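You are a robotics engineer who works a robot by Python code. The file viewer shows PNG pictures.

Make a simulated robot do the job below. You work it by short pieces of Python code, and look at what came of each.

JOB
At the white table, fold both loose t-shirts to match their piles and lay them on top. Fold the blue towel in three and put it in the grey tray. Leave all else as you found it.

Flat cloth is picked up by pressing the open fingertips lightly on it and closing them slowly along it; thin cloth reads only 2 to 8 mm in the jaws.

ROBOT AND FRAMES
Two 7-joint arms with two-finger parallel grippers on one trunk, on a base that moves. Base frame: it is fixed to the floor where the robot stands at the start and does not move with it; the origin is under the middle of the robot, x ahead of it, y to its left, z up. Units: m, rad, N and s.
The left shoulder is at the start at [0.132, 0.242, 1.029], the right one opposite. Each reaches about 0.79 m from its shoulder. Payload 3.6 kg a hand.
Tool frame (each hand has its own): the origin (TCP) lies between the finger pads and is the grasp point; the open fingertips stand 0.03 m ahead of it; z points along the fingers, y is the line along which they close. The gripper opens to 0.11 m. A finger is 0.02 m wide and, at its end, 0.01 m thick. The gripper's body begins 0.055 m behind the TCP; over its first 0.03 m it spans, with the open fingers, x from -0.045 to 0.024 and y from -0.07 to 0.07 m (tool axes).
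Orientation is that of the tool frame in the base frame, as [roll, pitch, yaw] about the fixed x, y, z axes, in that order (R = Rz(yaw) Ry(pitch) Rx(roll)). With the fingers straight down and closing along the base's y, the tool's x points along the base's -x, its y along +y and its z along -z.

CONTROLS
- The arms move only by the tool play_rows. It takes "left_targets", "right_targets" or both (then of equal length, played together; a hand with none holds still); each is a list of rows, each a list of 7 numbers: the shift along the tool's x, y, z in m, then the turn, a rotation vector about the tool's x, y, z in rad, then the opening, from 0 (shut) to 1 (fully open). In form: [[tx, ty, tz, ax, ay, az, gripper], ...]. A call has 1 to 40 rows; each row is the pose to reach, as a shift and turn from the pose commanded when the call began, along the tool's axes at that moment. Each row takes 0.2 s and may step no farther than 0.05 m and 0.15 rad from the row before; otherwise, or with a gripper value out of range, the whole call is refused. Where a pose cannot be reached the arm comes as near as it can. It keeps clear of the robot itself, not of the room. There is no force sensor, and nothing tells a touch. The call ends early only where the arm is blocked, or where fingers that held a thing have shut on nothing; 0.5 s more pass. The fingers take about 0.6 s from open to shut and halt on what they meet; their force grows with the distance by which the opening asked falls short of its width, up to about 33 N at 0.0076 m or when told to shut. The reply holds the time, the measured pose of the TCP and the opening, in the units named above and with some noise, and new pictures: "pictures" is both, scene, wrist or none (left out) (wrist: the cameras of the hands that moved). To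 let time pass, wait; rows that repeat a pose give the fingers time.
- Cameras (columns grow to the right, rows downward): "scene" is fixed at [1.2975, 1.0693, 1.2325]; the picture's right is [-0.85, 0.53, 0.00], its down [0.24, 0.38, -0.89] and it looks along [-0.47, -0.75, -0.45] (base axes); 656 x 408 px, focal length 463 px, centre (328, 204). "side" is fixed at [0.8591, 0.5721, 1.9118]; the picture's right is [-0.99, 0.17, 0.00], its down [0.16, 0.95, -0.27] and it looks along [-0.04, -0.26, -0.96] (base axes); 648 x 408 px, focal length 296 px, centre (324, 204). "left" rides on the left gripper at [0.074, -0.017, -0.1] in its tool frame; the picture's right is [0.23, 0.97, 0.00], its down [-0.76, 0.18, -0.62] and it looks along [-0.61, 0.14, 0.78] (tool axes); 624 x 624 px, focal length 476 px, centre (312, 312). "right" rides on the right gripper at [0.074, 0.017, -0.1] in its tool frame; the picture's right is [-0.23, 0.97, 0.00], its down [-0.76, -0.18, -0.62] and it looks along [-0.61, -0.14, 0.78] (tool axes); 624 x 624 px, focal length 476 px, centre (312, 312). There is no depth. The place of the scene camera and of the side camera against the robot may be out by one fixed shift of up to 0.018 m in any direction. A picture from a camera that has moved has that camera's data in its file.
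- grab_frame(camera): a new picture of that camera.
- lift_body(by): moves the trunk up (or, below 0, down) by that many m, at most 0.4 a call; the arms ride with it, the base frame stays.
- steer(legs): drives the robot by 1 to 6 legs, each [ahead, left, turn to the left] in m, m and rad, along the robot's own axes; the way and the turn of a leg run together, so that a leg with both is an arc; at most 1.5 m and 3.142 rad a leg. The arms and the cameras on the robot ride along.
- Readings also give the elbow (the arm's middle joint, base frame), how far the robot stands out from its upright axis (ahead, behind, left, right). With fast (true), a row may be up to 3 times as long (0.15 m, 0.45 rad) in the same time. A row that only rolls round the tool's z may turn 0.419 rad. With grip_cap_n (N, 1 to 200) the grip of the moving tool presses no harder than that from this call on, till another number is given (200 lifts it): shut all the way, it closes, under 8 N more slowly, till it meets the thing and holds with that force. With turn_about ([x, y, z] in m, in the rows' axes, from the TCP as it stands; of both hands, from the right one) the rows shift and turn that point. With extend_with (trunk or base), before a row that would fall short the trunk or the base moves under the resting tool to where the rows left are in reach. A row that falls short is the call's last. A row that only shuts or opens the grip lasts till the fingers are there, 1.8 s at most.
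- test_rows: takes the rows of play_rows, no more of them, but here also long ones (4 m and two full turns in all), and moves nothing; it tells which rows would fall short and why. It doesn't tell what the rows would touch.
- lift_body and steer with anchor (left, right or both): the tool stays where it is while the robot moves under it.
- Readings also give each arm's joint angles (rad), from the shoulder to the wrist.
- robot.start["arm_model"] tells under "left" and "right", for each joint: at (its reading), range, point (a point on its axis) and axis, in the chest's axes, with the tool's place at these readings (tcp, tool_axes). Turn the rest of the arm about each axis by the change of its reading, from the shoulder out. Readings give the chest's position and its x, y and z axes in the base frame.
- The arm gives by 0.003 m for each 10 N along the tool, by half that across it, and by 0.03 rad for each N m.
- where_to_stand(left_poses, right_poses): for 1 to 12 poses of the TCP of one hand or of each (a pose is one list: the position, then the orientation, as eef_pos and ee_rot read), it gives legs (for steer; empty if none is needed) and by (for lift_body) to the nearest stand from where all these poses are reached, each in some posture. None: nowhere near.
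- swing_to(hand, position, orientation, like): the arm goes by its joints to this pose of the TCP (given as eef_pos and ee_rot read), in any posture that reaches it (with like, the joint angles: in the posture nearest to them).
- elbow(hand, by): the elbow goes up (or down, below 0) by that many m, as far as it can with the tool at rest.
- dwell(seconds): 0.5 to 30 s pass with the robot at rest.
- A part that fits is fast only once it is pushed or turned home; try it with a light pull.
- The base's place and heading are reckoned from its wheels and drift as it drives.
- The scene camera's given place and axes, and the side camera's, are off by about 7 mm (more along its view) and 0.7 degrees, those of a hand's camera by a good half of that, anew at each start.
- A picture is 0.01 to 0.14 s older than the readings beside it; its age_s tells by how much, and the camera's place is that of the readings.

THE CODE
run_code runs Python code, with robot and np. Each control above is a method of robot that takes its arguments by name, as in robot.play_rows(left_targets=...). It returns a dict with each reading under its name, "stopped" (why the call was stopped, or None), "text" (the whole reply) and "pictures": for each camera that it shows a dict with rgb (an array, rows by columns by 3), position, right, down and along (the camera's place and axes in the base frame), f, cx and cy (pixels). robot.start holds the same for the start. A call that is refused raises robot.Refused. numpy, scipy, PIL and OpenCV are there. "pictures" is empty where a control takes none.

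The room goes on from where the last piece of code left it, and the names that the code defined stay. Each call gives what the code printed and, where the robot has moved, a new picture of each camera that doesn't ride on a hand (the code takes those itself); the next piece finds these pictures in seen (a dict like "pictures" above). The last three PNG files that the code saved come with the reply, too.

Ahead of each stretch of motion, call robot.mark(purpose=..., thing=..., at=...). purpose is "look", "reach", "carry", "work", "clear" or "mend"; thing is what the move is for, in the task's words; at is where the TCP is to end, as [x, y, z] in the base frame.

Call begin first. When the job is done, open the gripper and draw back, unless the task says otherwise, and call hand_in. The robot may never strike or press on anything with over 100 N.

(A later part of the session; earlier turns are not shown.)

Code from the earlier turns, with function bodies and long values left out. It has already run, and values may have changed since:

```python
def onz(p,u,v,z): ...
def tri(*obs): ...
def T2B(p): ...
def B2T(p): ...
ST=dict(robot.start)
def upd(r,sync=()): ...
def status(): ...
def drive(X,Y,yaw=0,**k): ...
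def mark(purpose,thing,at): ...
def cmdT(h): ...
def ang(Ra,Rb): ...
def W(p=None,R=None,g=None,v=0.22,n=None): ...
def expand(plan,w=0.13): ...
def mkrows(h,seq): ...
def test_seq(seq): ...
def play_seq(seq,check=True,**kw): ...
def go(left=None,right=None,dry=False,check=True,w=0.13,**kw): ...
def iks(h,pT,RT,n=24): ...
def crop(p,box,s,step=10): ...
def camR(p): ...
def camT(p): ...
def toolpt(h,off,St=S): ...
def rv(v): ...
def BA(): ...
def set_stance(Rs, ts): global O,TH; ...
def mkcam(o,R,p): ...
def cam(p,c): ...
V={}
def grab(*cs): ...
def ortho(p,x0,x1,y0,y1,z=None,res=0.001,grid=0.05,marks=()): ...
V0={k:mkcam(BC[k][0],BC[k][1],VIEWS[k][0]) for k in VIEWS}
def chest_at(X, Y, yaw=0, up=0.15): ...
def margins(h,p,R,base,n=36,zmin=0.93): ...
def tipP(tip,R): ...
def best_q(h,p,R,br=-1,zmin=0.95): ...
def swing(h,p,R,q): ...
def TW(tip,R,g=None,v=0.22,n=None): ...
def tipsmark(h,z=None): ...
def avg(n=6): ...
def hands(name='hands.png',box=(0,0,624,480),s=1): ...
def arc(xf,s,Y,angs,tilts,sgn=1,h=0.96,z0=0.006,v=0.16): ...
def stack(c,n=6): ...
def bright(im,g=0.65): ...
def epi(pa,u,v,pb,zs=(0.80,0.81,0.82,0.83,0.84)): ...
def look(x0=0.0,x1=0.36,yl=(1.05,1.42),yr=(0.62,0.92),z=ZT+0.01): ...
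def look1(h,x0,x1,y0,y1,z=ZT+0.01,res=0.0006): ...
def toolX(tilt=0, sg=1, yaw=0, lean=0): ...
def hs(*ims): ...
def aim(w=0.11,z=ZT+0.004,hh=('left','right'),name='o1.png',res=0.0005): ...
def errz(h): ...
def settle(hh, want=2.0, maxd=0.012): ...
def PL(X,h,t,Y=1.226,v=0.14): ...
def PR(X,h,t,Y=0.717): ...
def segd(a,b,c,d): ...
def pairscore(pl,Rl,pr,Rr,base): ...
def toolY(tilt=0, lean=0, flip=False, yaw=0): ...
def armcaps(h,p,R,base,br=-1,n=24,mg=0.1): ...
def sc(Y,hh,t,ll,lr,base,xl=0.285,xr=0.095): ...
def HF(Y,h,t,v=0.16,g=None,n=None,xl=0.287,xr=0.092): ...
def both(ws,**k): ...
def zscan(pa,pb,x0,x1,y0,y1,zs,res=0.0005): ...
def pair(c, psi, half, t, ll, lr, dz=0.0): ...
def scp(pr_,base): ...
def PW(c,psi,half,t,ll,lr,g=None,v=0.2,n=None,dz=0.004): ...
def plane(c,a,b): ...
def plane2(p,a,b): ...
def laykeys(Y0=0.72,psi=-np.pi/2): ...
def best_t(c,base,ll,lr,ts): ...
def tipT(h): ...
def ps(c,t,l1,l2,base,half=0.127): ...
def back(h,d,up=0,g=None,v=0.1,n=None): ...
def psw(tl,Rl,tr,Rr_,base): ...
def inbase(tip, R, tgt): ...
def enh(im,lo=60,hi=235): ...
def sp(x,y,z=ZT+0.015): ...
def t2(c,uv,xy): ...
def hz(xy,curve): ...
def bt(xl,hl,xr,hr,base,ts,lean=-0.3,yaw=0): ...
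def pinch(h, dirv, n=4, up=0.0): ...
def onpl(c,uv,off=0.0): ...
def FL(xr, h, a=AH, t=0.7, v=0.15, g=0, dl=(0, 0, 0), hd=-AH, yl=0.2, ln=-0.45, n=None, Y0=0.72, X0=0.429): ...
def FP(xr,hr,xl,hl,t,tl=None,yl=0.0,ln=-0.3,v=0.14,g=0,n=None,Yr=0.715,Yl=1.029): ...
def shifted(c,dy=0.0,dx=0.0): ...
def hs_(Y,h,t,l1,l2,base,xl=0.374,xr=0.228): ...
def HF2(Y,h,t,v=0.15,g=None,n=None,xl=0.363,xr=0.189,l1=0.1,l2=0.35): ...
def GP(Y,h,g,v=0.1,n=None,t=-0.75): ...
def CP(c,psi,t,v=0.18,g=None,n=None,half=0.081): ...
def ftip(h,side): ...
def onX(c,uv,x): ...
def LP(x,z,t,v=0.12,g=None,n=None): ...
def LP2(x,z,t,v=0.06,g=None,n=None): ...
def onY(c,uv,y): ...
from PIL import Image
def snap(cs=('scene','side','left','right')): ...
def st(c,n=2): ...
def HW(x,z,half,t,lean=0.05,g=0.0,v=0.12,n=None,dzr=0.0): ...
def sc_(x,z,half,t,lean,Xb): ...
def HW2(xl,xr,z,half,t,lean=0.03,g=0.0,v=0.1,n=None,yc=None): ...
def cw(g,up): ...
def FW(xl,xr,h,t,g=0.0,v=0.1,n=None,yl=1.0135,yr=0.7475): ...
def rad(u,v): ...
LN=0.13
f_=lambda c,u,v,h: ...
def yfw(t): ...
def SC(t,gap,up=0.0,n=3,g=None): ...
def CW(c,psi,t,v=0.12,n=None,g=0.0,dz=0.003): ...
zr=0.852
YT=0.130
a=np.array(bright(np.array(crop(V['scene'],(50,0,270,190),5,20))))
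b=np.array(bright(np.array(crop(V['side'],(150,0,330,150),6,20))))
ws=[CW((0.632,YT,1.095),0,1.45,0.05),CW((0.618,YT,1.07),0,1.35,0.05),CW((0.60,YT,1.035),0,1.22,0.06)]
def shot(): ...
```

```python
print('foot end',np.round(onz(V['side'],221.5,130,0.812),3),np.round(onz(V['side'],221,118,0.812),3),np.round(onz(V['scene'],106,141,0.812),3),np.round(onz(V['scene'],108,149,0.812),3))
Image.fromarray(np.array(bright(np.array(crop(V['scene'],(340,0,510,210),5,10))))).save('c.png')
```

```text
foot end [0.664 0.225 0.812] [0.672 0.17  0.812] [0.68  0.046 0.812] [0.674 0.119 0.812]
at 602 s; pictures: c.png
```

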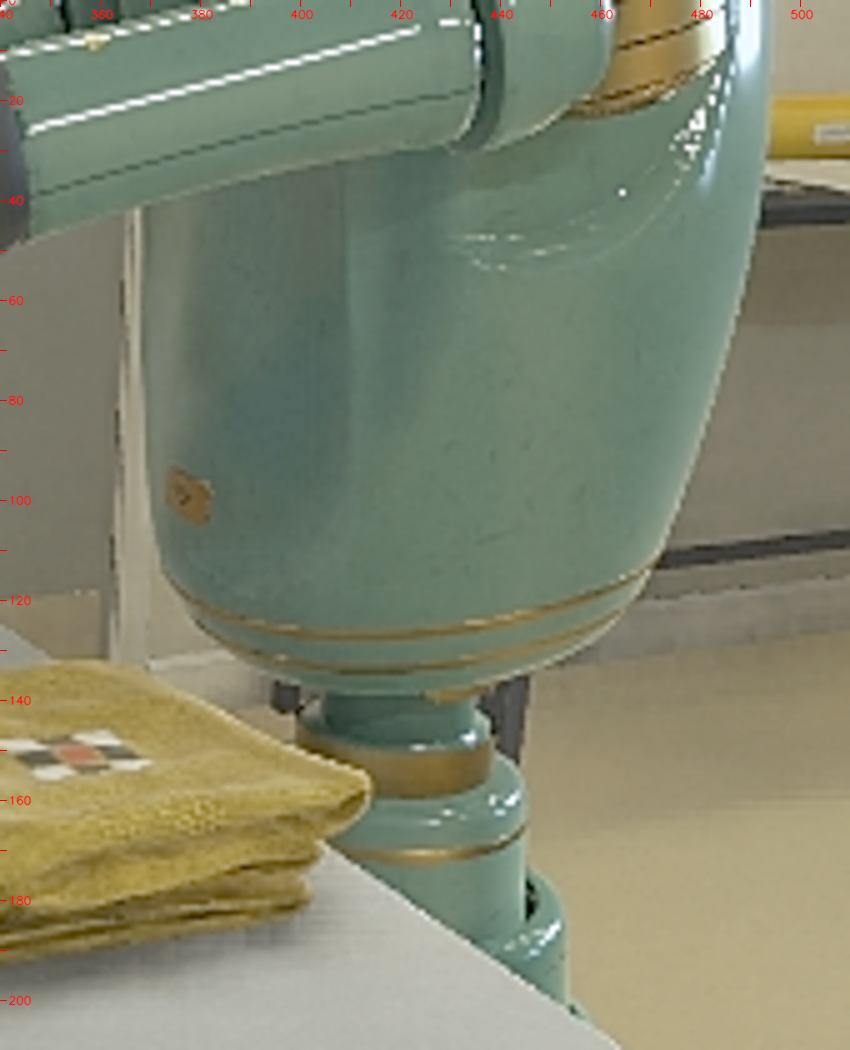

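```python
b=np.array([-0.2247,0.2044+0.006])
for u,v in ((369,60),(370,95),(372,112),(378,123)): print((u,v),rad(u,v))
r=robot.lift_body(by=-0.07,anchor='both'); upd(r,('left','right')); print(r['stopped'])
status()
ws=[CW((0.622,YT,1.075),0,1.35,0.07),CW((0.64,YT,1.089),0,1.45,0.05),CW((0.664,YT,1.089),0,1.5,0.04)]
both(ws,dry=True)
```

```text
(369, 60) (0.173, 0.997, array([ 0.89, -0.46]))
(370, 95) (0.165, 0.894, array([ 0.89, -0.46]))
(372, 112) (0.157, 0.841, array([ 0.88, -0.47]))
(378, 123) (0.136, 0.806, array([ 0.88, -0.48]))
None
left T [0.5721 0.1919 1.0496] err [0. 0. 0.] z [ 0.93 -0.13 -0.34] y [0.34 0.   0.94] gap 0.0041 q [ 1.57  0.08 -1.08  1.02  0.52 -1.12 -0.28]
right T [0.5718 0.0682 1.0458] err [0. 0. 0.] z [ 0.93  0.13 -0.34] y [-0.34 -0.   -0.94] gap 0.0062 q [ 1.49  0.19 -0.93  1.07  0.62 -0.96 -0.63]
base T [-0.2247  0.2044] -0.065 chest [-0.1464  0.1998  1.1143] pitch 0.222 t 604.1
9 rows; every row is in reach
at 605 s; pictures: scene, side
```

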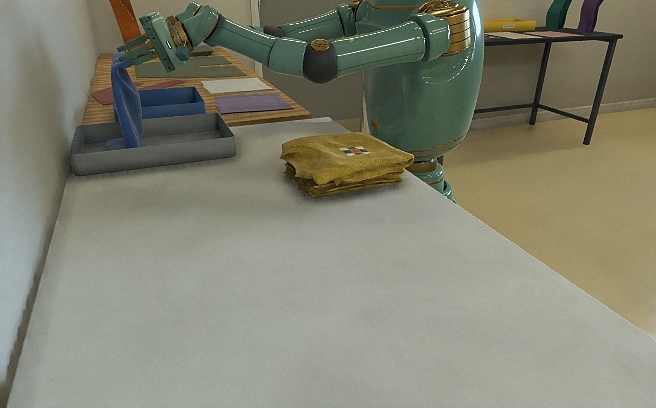

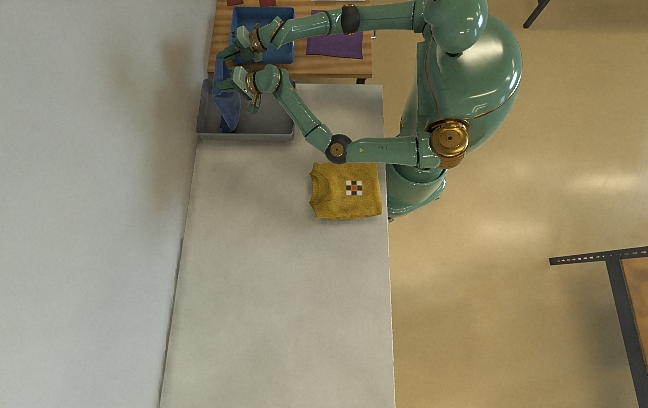

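```python
both(ws)
shot(); status()
```

```text
left T [0.634  0.1914 1.0928] err [-0.4 -0.4 -1.3] z [ 0.99 -0.13 -0.08] y [ 0.08 -0.    1.  ] gap 0.0041 q [ 1.71 -0.13 -1.18  0.42  0.08 -0.55 -0.19]
right T [0.6347 0.0682 1.0895] err [ 0.4  0.  -1.6] z [ 0.99  0.13 -0.08] y [-0.08  0.01 -1.  ] gap 0.0062 q [ 1.65 -0.03 -0.96  0.48  0.24 -0.35 -0.67]
base T [-0.2247  0.2044] -0.065 chest [-0.146   0.1995  1.1142] pitch 0.223 t 606.7
at 608 s; pictures: scene, side, c.png, d.png, hands.png
```

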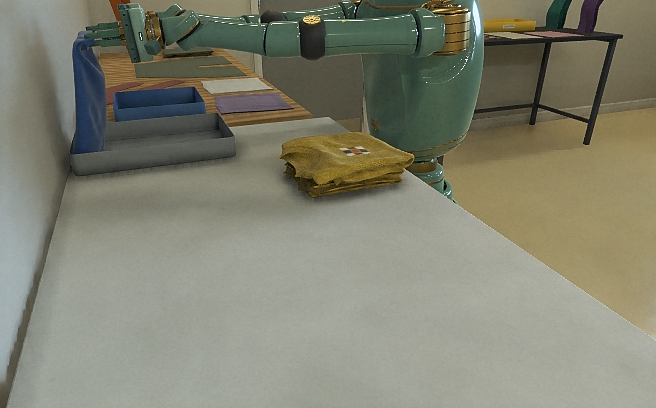

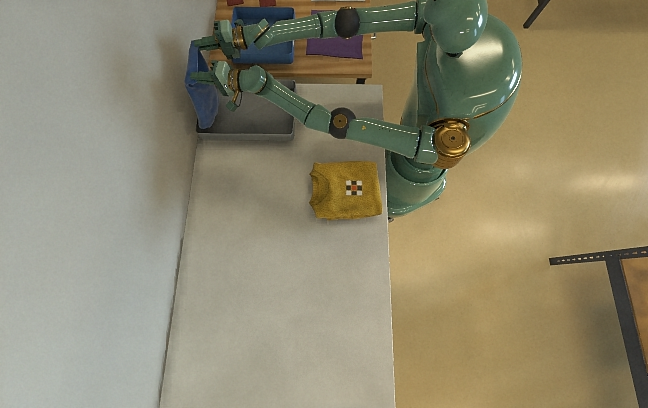

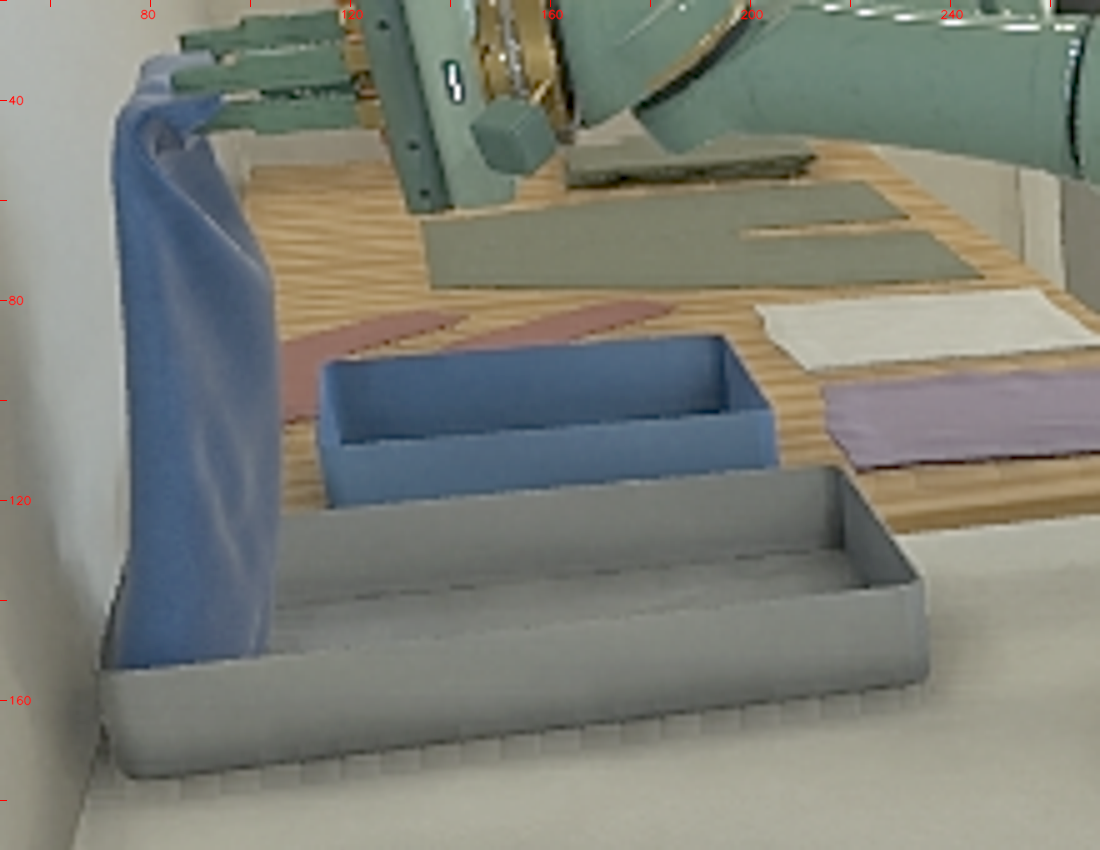

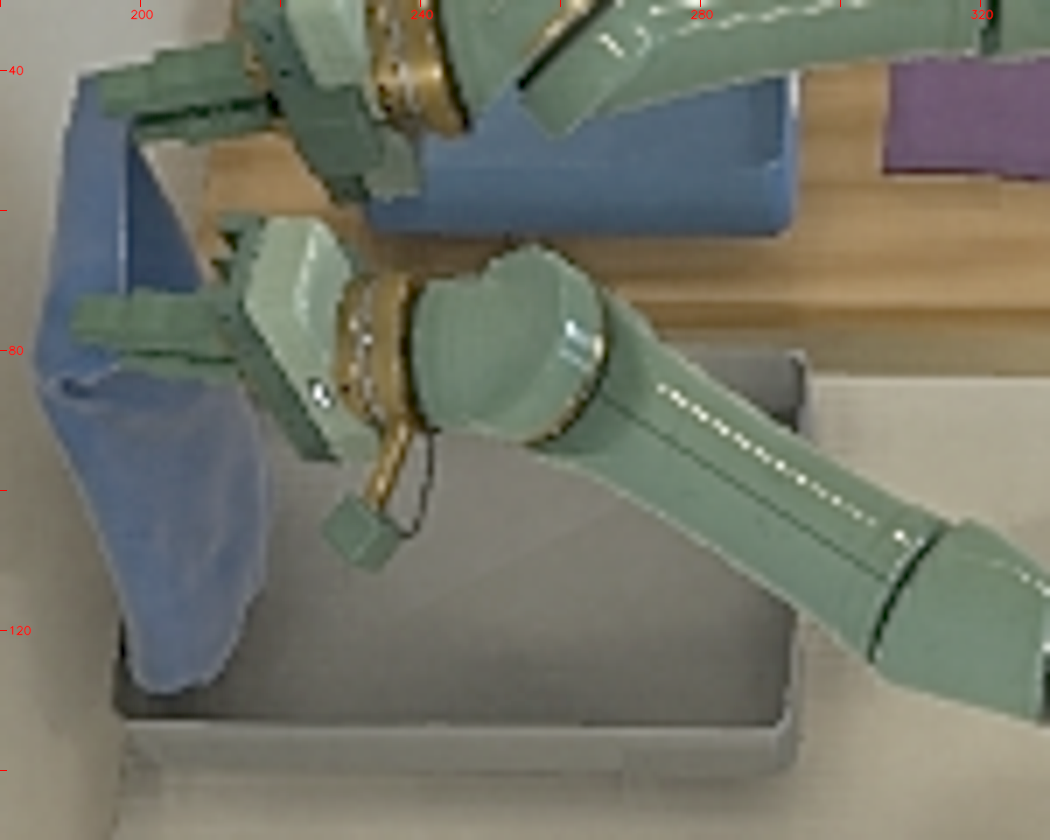

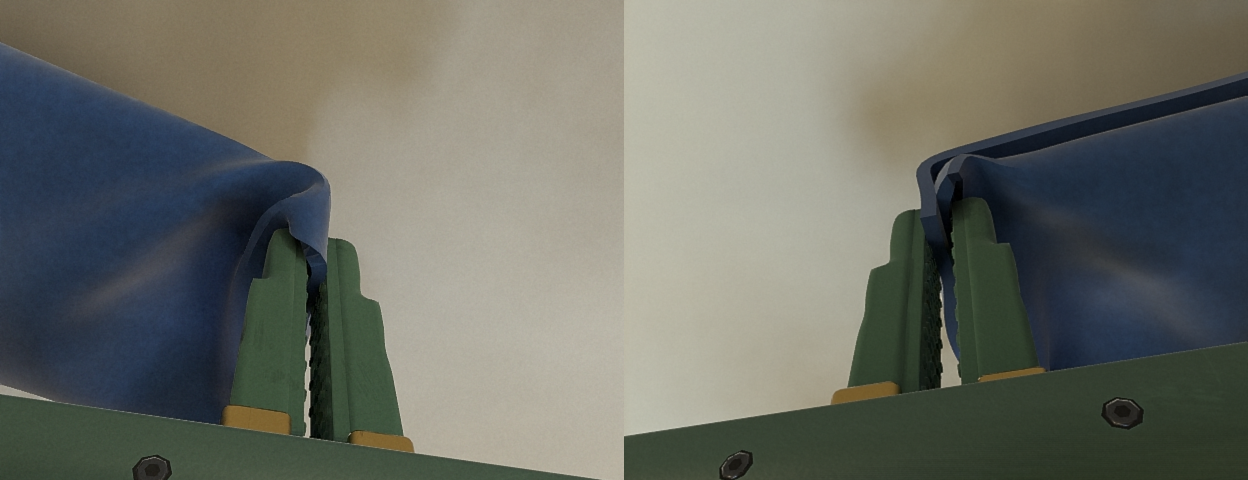

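```python
ws=[CW((0.660,YT,1.07),0,1.45,0.04),CW((0.645,YT,1.04),0,1.35,0.05),CW((0.605,YT,0.99),0,1.15,0.08),CW((0.56,YT,0.945),0,0.95,0.08)]
both(ws)
shot(); status(); print('elbows',np.round(B2T(ST['left_elbow']),3),np.round(B2T(ST['right_elbow']),3))
```

```text
left T [0.5356 0.1919 0.9644] err [-0.2  0.  -0.9] z [ 0.81 -0.13 -0.58] y [ 0.58 -0.    0.81] gap 0.0041 q [ 1.44  0.09 -1.02  1.1   0.72 -1.32 -0.3 ]
right T [0.5355 0.0687 0.9616] err [-0.2  0.6 -0.7] z [ 0.81  0.13 -0.58] y [-0.58  0.   -0.81] gap 0.0062 q [ 1.38  0.21 -0.92  1.16  0.82 -1.2  -0.59]
base T [-0.2247  0.2044] -0.065 chest [-0.1463  0.1998  1.1148] pitch 0.222 t 611.6
elbows [0.188 0.424 1.017] [ 0.143 -0.105  1.004]
at 612 s; pictures: scene, side, c.png, d.png, hands.png
```

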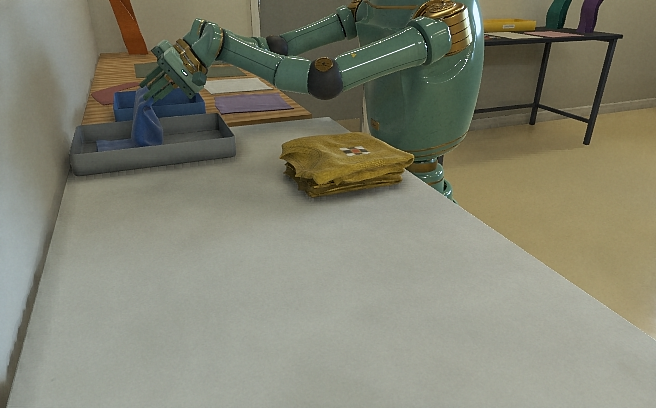

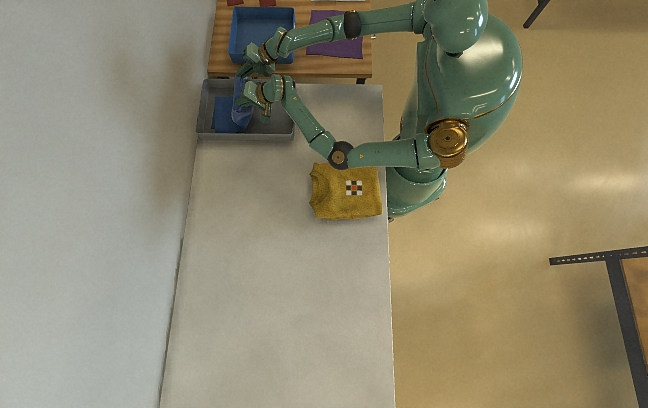

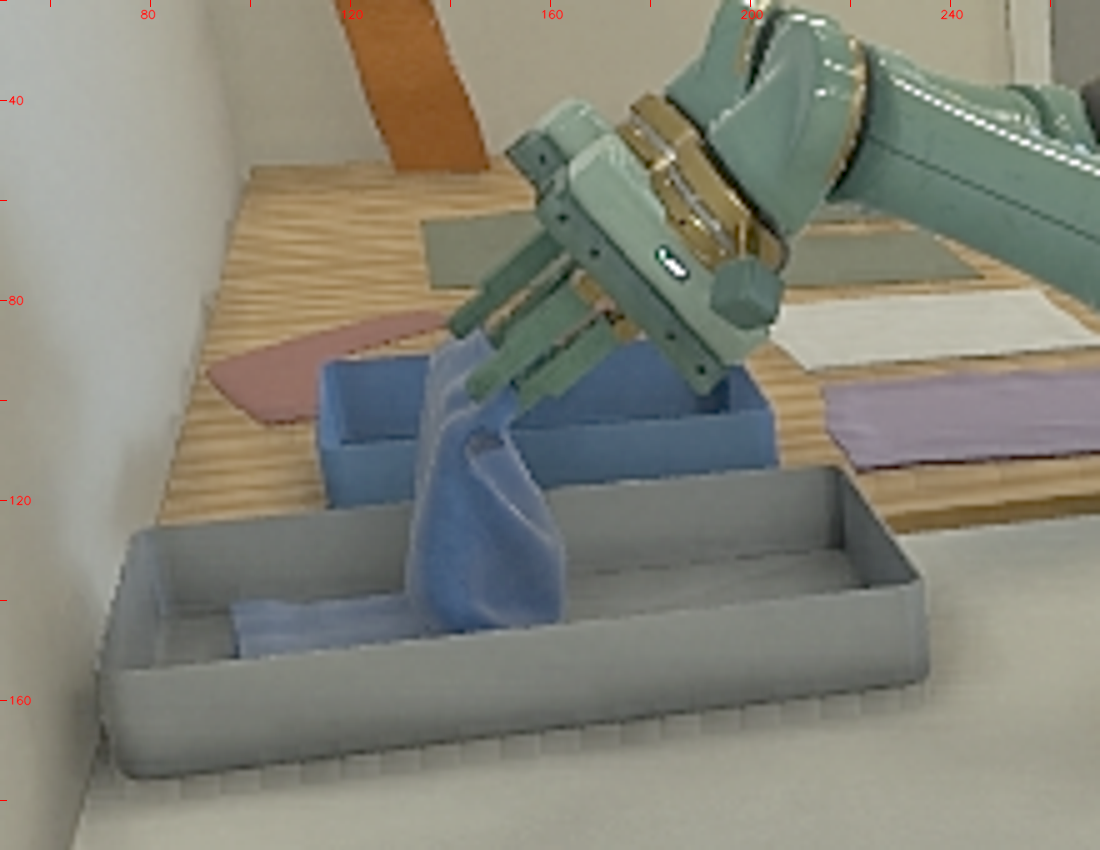

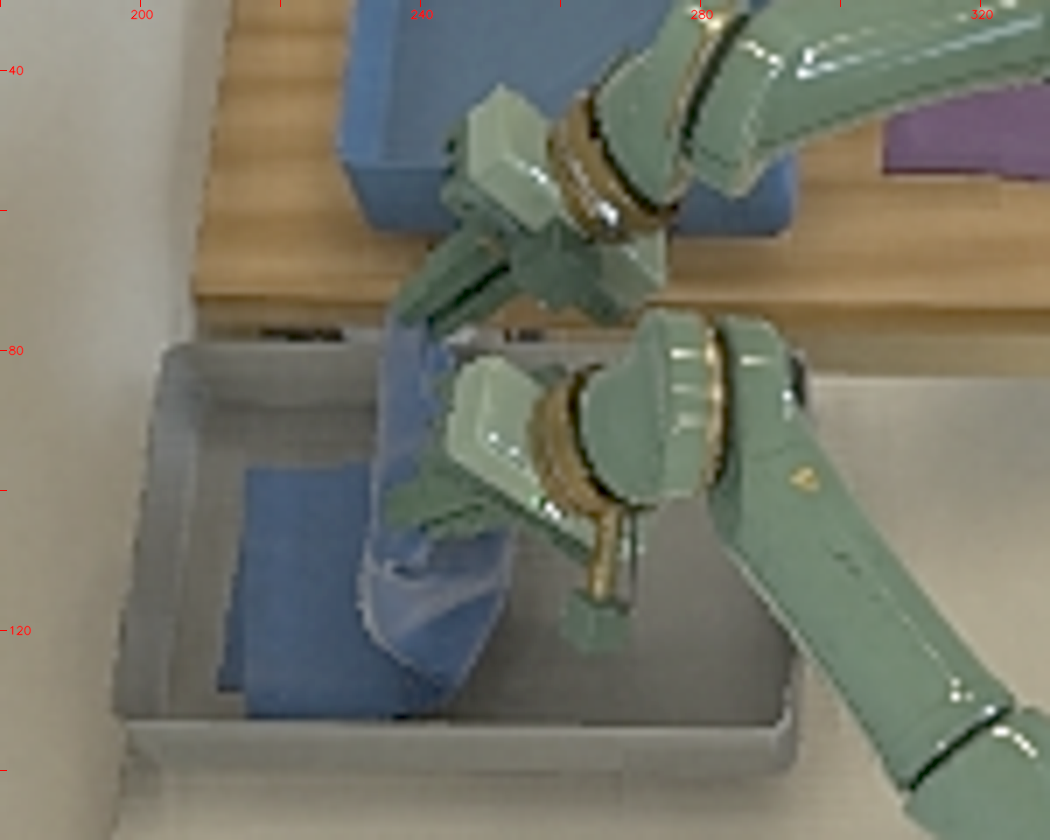

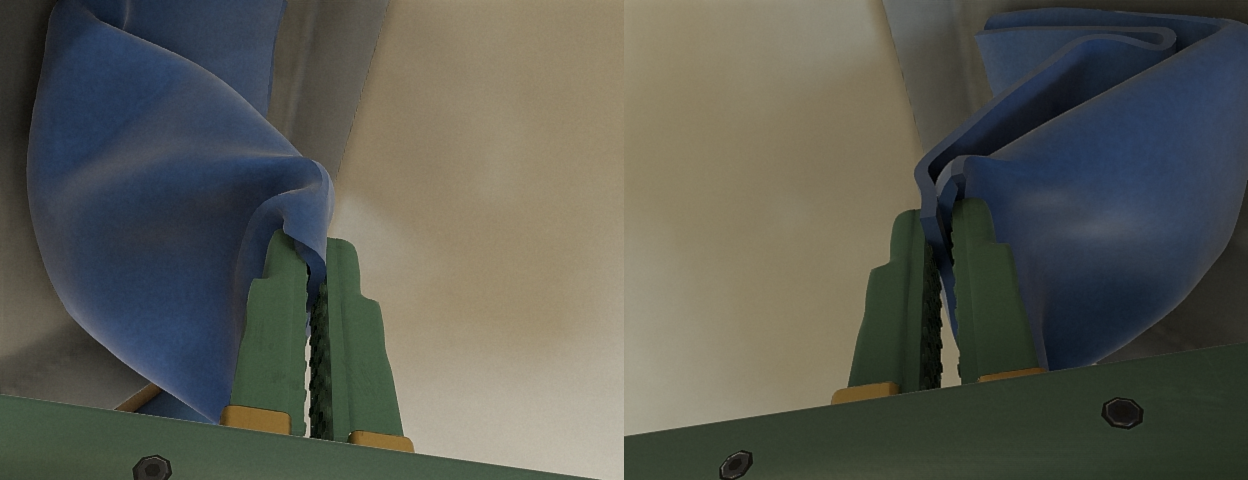

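```python
ws=[CW((0.505,YT,0.92),0,0.78,0.08),CW((0.462,YT,0.882),0,0.6,0.08),CW((0.435,YT,0.85),0,0.45,0.06)]
both(ws,dry=True)
both(ws)
shot(); status(); print('elbows',np.round(B2T(ST['left_elbow']),3),np.round(B2T(ST['right_elbow']),3))
```

```text
12 rows; every row is in reach
left T [0.4233 0.193  0.8778] err [ 1.4  0.9 -2. ] z [ 0.43 -0.13 -0.89] y [ 0.9  -0.    0.44] gap 0.0041 q [ 1.27  0.13 -0.95  1.34  1.2  -1.87 -0.06]
right T [0.4225 0.0689 0.8769] err [0.6 0.7 0.1] z [ 0.43  0.14 -0.89] y [-0.9   0.   -0.43] gap 0.0062 q [ 1.27  0.3  -0.93  1.4   1.31 -1.77 -0.31]
base T [-0.2247  0.2044] -0.065 chest [-0.1461  0.1999  1.1143] pitch 0.223 t 615.1
elbows [0.169 0.438 0.97 ] [ 0.122 -0.132  0.973]
at 615 s; pictures: scene, side, c.png, d.png, hands.png
```

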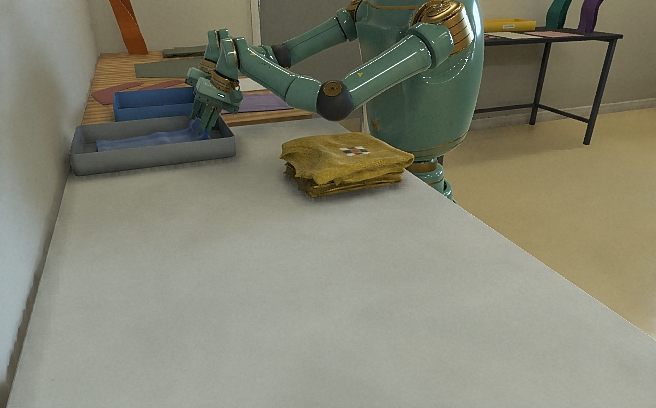

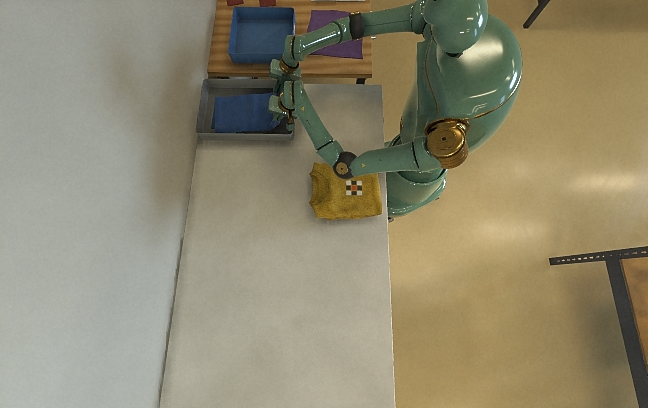

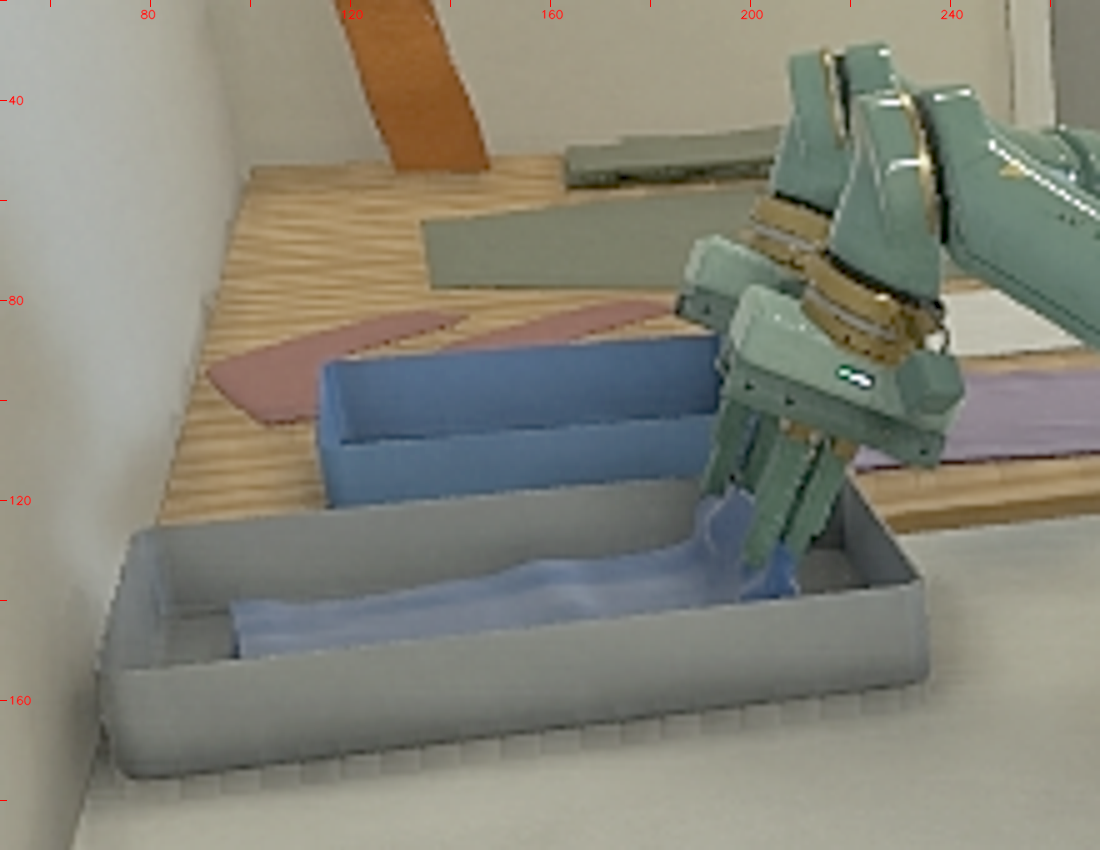

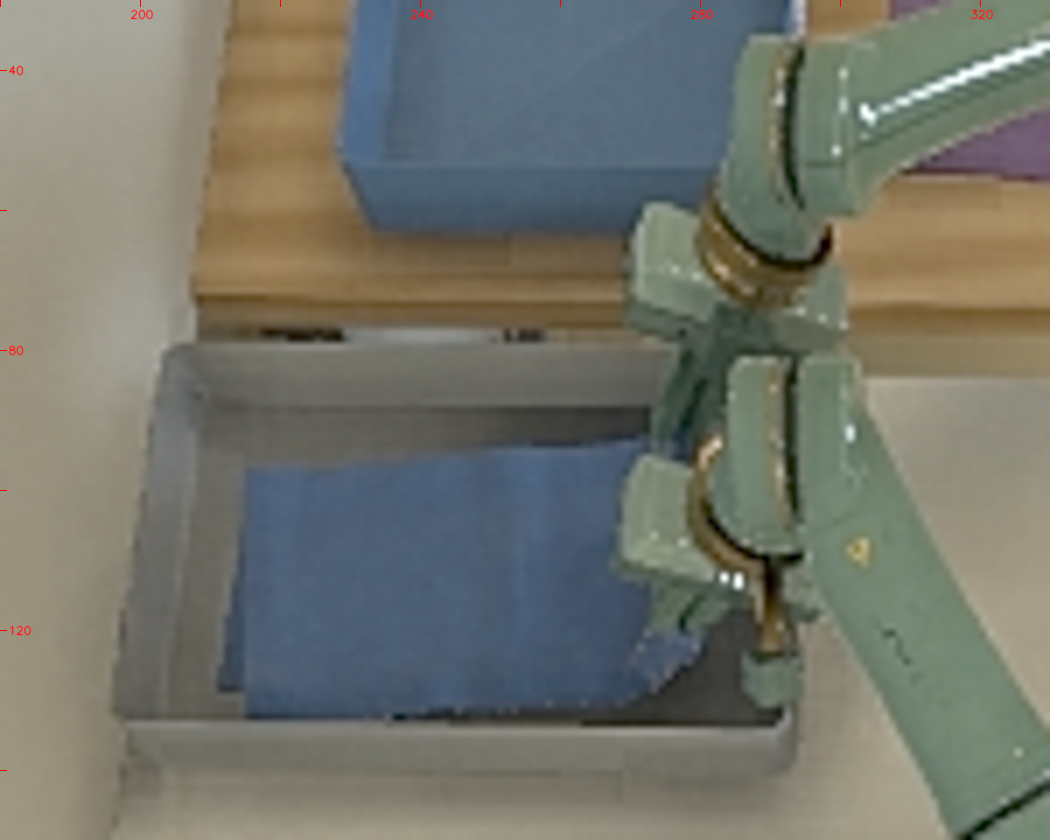

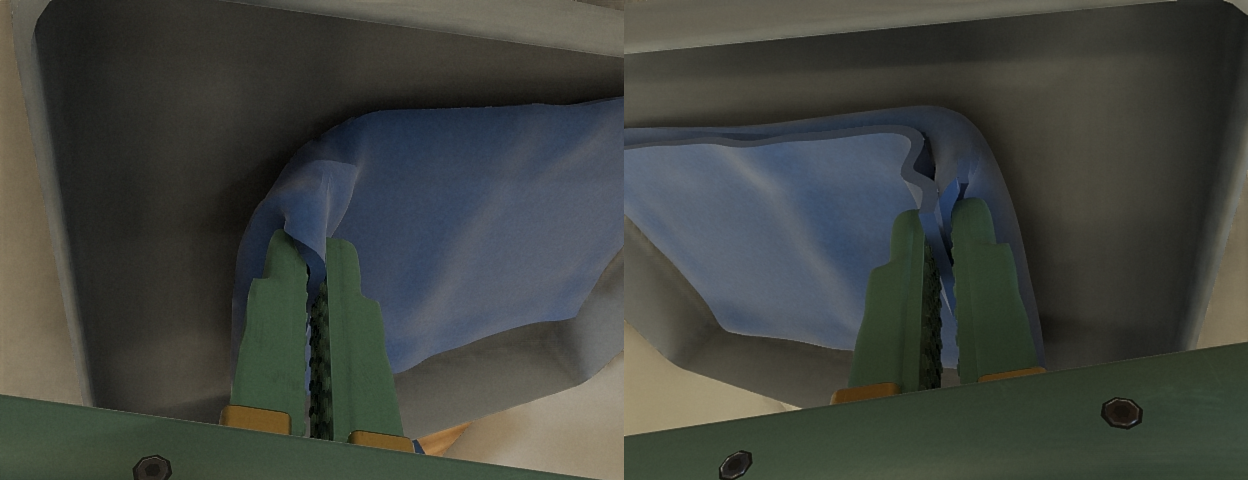

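```python
print('L near rim inner',[np.round(onz(V['left'],u,v,0.852),3).tolist() for u,v in ((37,45),(62,230),(88,400))])
print('R near rim inner',[np.round(onz(V['right'],u,v,0.852),3).tolist() for u,v in ((612,60),(590,190),(562,340))])
a=np.array(bright(np.array(crop(V['left'],(20,60,420,420),2,20)),0.5))
b=np.array(bright(np.array(crop(V['right'],(220,60,620,420),2,20)),0.5))
Image.fromarray(np.hstack([a,b])).save('c.png')
ws=[CW((0.421,YT,0.836),0,0.36,0.05),CW((0.414,YT,0.825),0,0.28,0.04)]
both(ws,dry=True)
```

```text
L near rim inner [[0.37, 0.248, 0.852], [0.369, 0.209, 0.852], [0.367, 0.139, 0.852]]
R near rim inner [[0.367, 0.026, 0.852], [0.366, 0.053, 0.852], [0.365, 0.103, 0.852]]
4 rows; every row is in reach
at 615 s; pictures: scene, side, c.png
```

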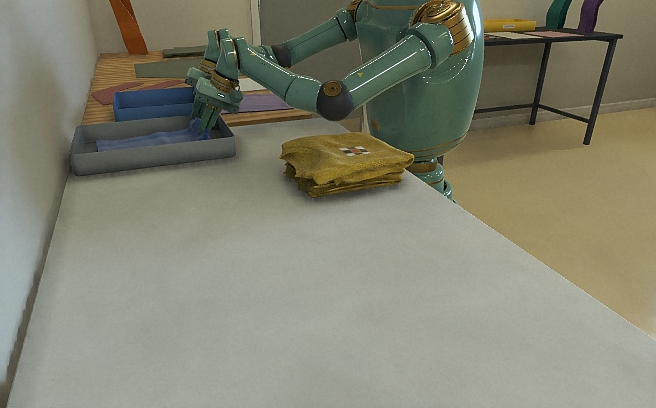

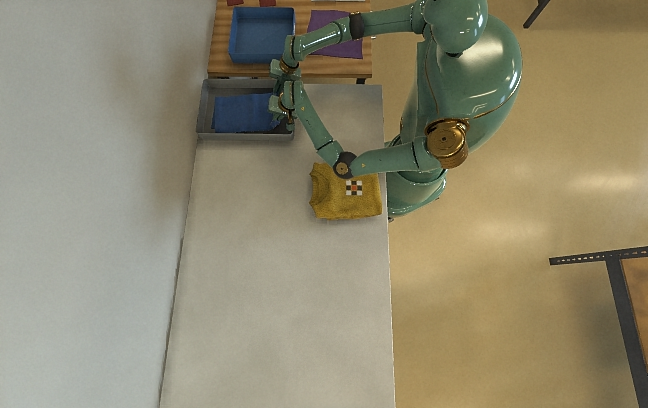

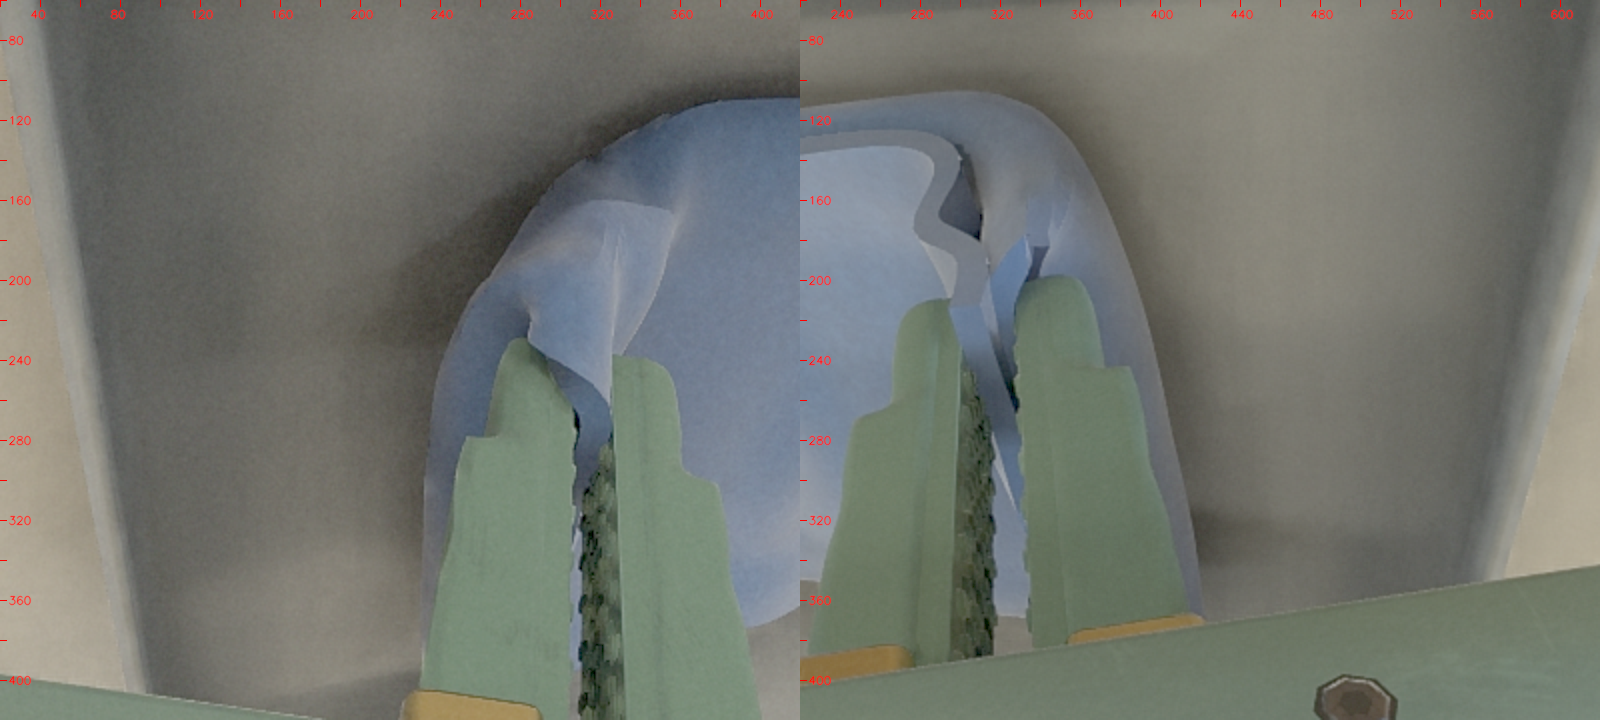

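```python
ws=[CW((0.420,YT+0.002,0.845),0,0.42,0.04),CW((0.407,YT+0.003,0.836),0,0.38,0.03)]
both(ws)
shot(); status(); print('elbows',np.round(B2T(ST['left_elbow']),3),np.round(B2T(ST['right_elbow']),3))
a=np.array(bright(np.array(crop(V['left'],(100,60,500,420),2,20)),0.5))
b=np.array(bright(np.array(crop(V['right'],(140,60,540,420),2,20)),0.5))
Image.fromarray(np.hstack([a,b])).save('hands.png')
```

```text
left T [0.397  0.1959 0.8653] err [ 1.2  0.8 -1.3] z [ 0.37 -0.12 -0.92] y [ 0.93 -0.    0.37] gap 0.0041 q [ 1.23  0.15 -0.95  1.42  1.28 -1.96  0.02]
right T [0.3966 0.0715 0.8629] err [ 0.7  0.3 -0.7] z [ 0.36  0.14 -0.92] y [-0.93  0.   -0.36] gap 0.0061 q [ 1.24  0.33 -0.94  1.47  1.39 -1.84 -0.23]
base T [-0.2247  0.2044] -0.065 chest [-0.1461  0.1999  1.1143] pitch 0.223 t 616.5
elbows [0.164 0.445 0.959] [ 0.116 -0.139  0.965]
at 616 s; pictures: scene, side, c.png, d.png, hands.png
```

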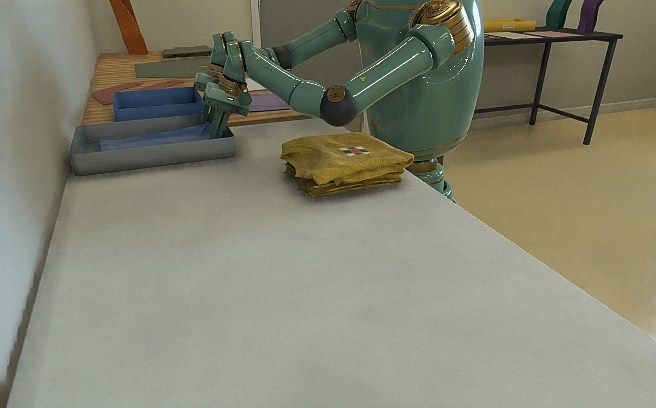

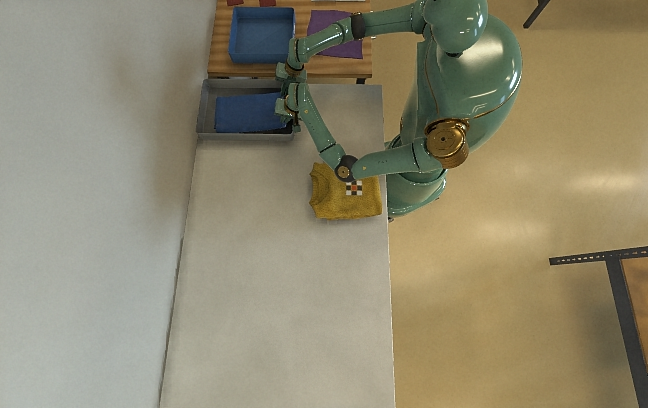

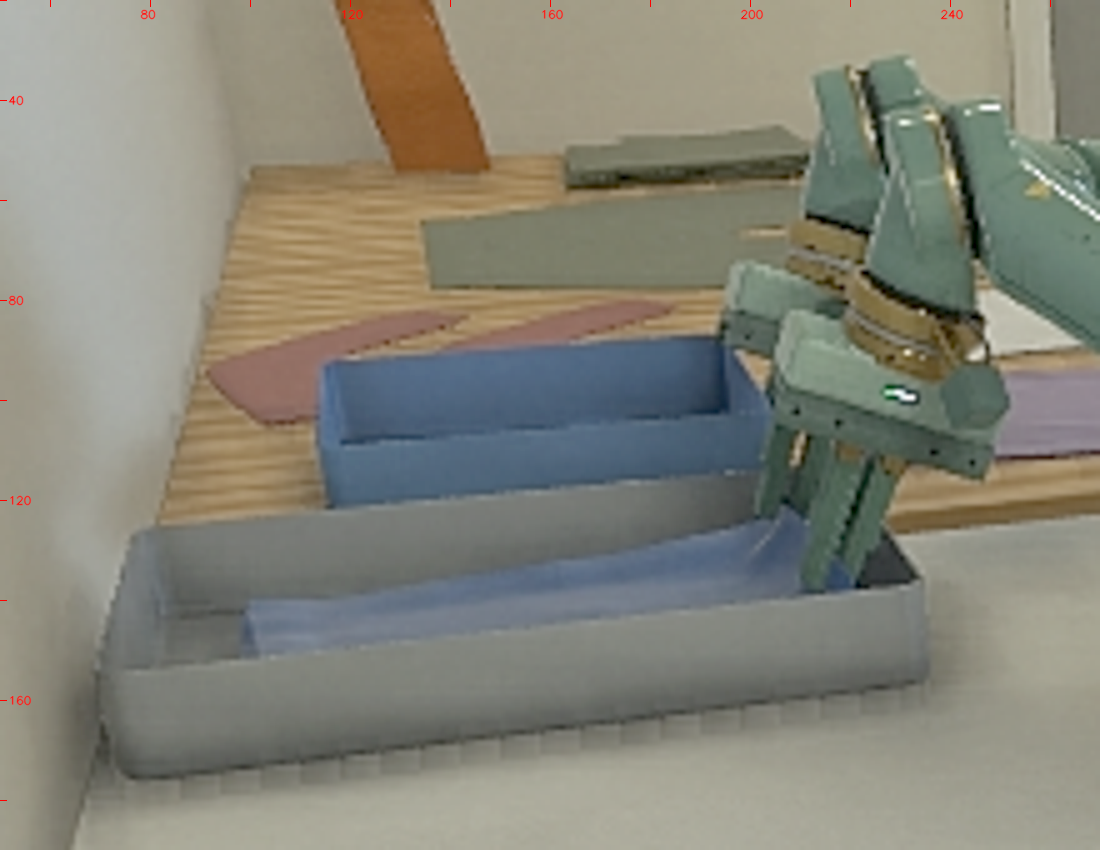

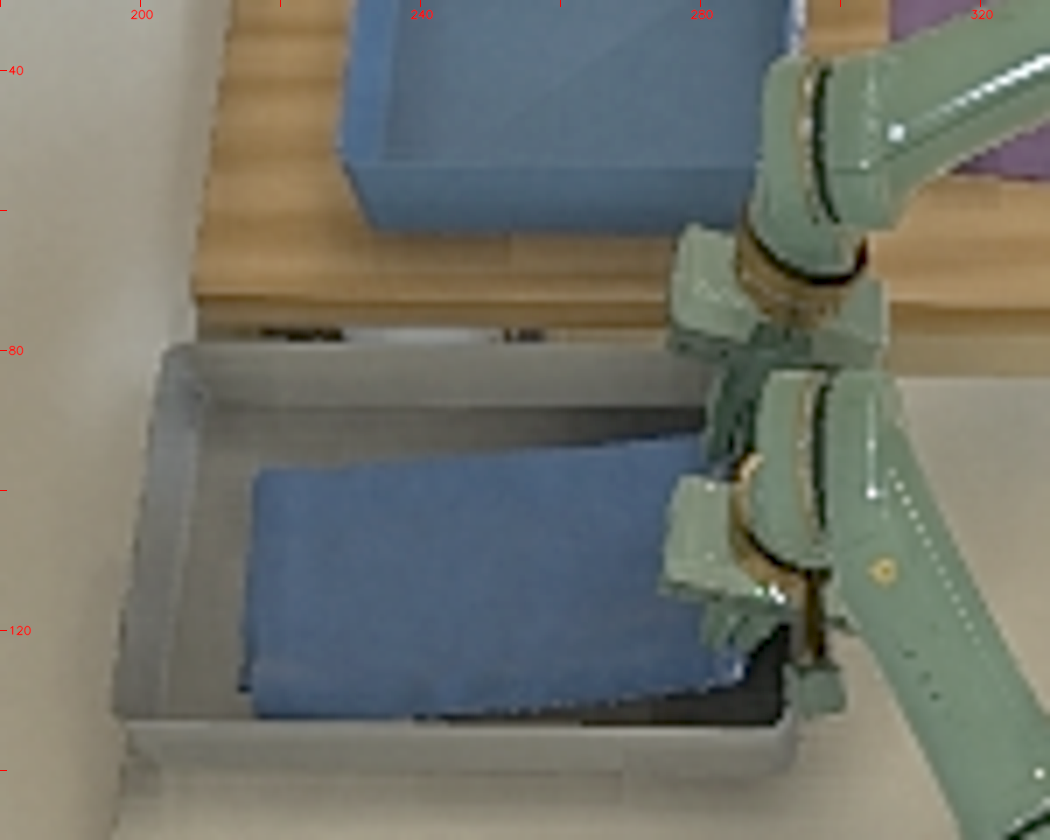

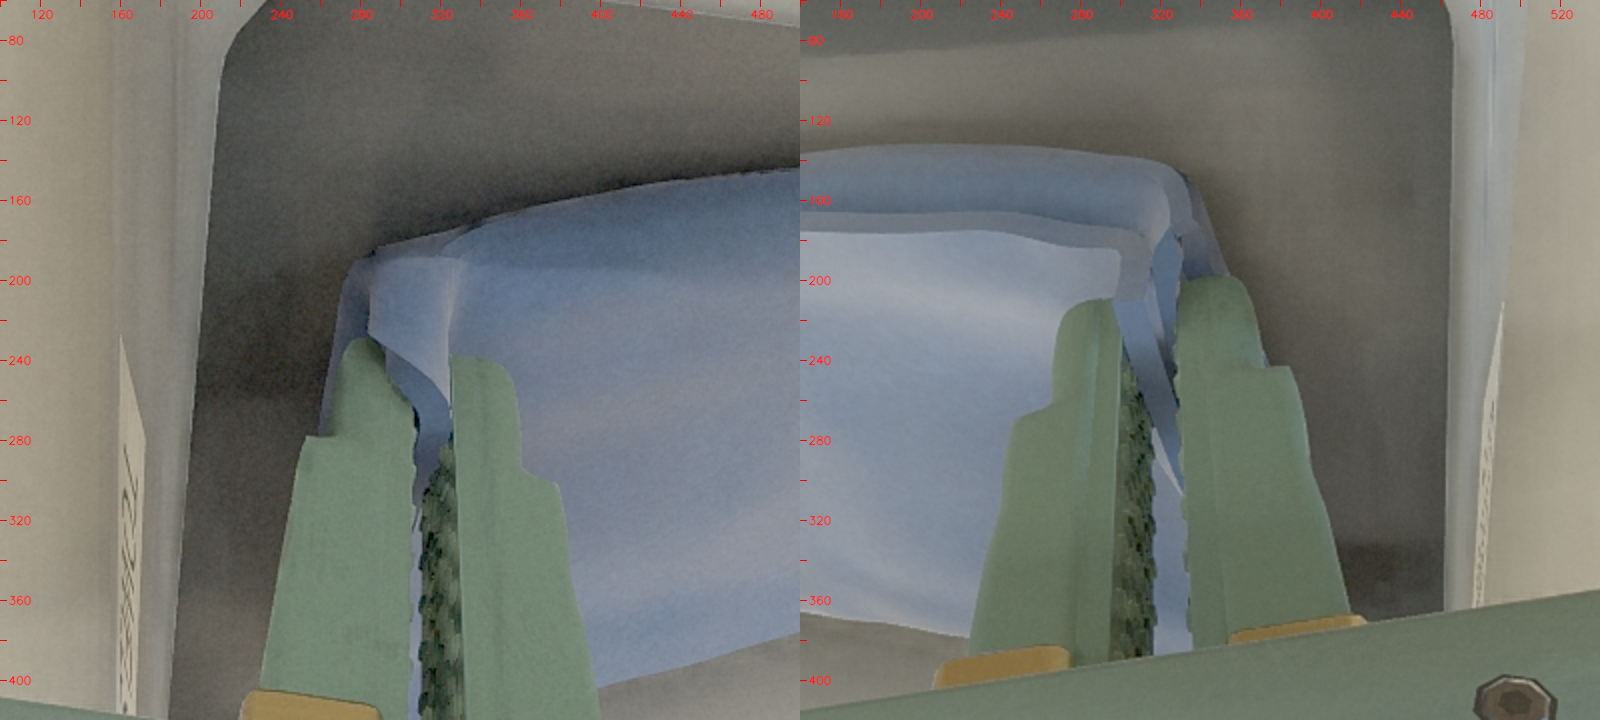

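```python
mark('clear','blue towel',[0.37,0.133,0.98])
ws=[CW((0.413,YT+0.003,0.840),0,0.38,g=0.22,n=2),CW((0.408,YT+0.003,0.875),0,0.38,0.06,g=0.24),PW((0.39,YT+0.003,0.95),0,0.075,0.35,LN,LN,0.35,0.14,dz=0.0)]
both(ws)
shot(); status(); print('elbows',np.round(B2T(ST['left_elbow']),3),np.round(B2T(ST['right_elbow']),3))
a=np.array(bright(V['left']['rgb'].astype(np.uint8),0.5)); b=np.array(bright(V['right']['rgb'].astype(np.uint8),0.5))
Image.fromarray(np.hstack([a[:440],b[:440]])).resize((1872,660)).save('hands.png')
```

```text
left T [0.3804 0.2123 0.9762] err [ 0.7  0.3 -1.7] z [ 0.34 -0.13 -0.93] y [ 0.94 -0.    0.34] gap 0.0388 q [ 1.44  0.2  -0.91  1.53  1.7  -2.3   0.3 ]
right T [0.3806 0.0543 0.9774] err [ 0.9  0.  -0.5] z [ 0.34  0.13 -0.93] y [-0.94  0.01 -0.34] gap 0.0388 q [ 1.47  0.39 -0.94  1.56  1.78 -2.14  0.  ]
base T [-0.2247  0.2044] -0.065 chest [-0.146   0.1998  1.1143] pitch 0.223 t 618.5
elbows [0.189 0.459 1.019] [ 0.135 -0.16   1.032]
at 618 s; pictures: scene, side, c.png, d.png, hands.png
```

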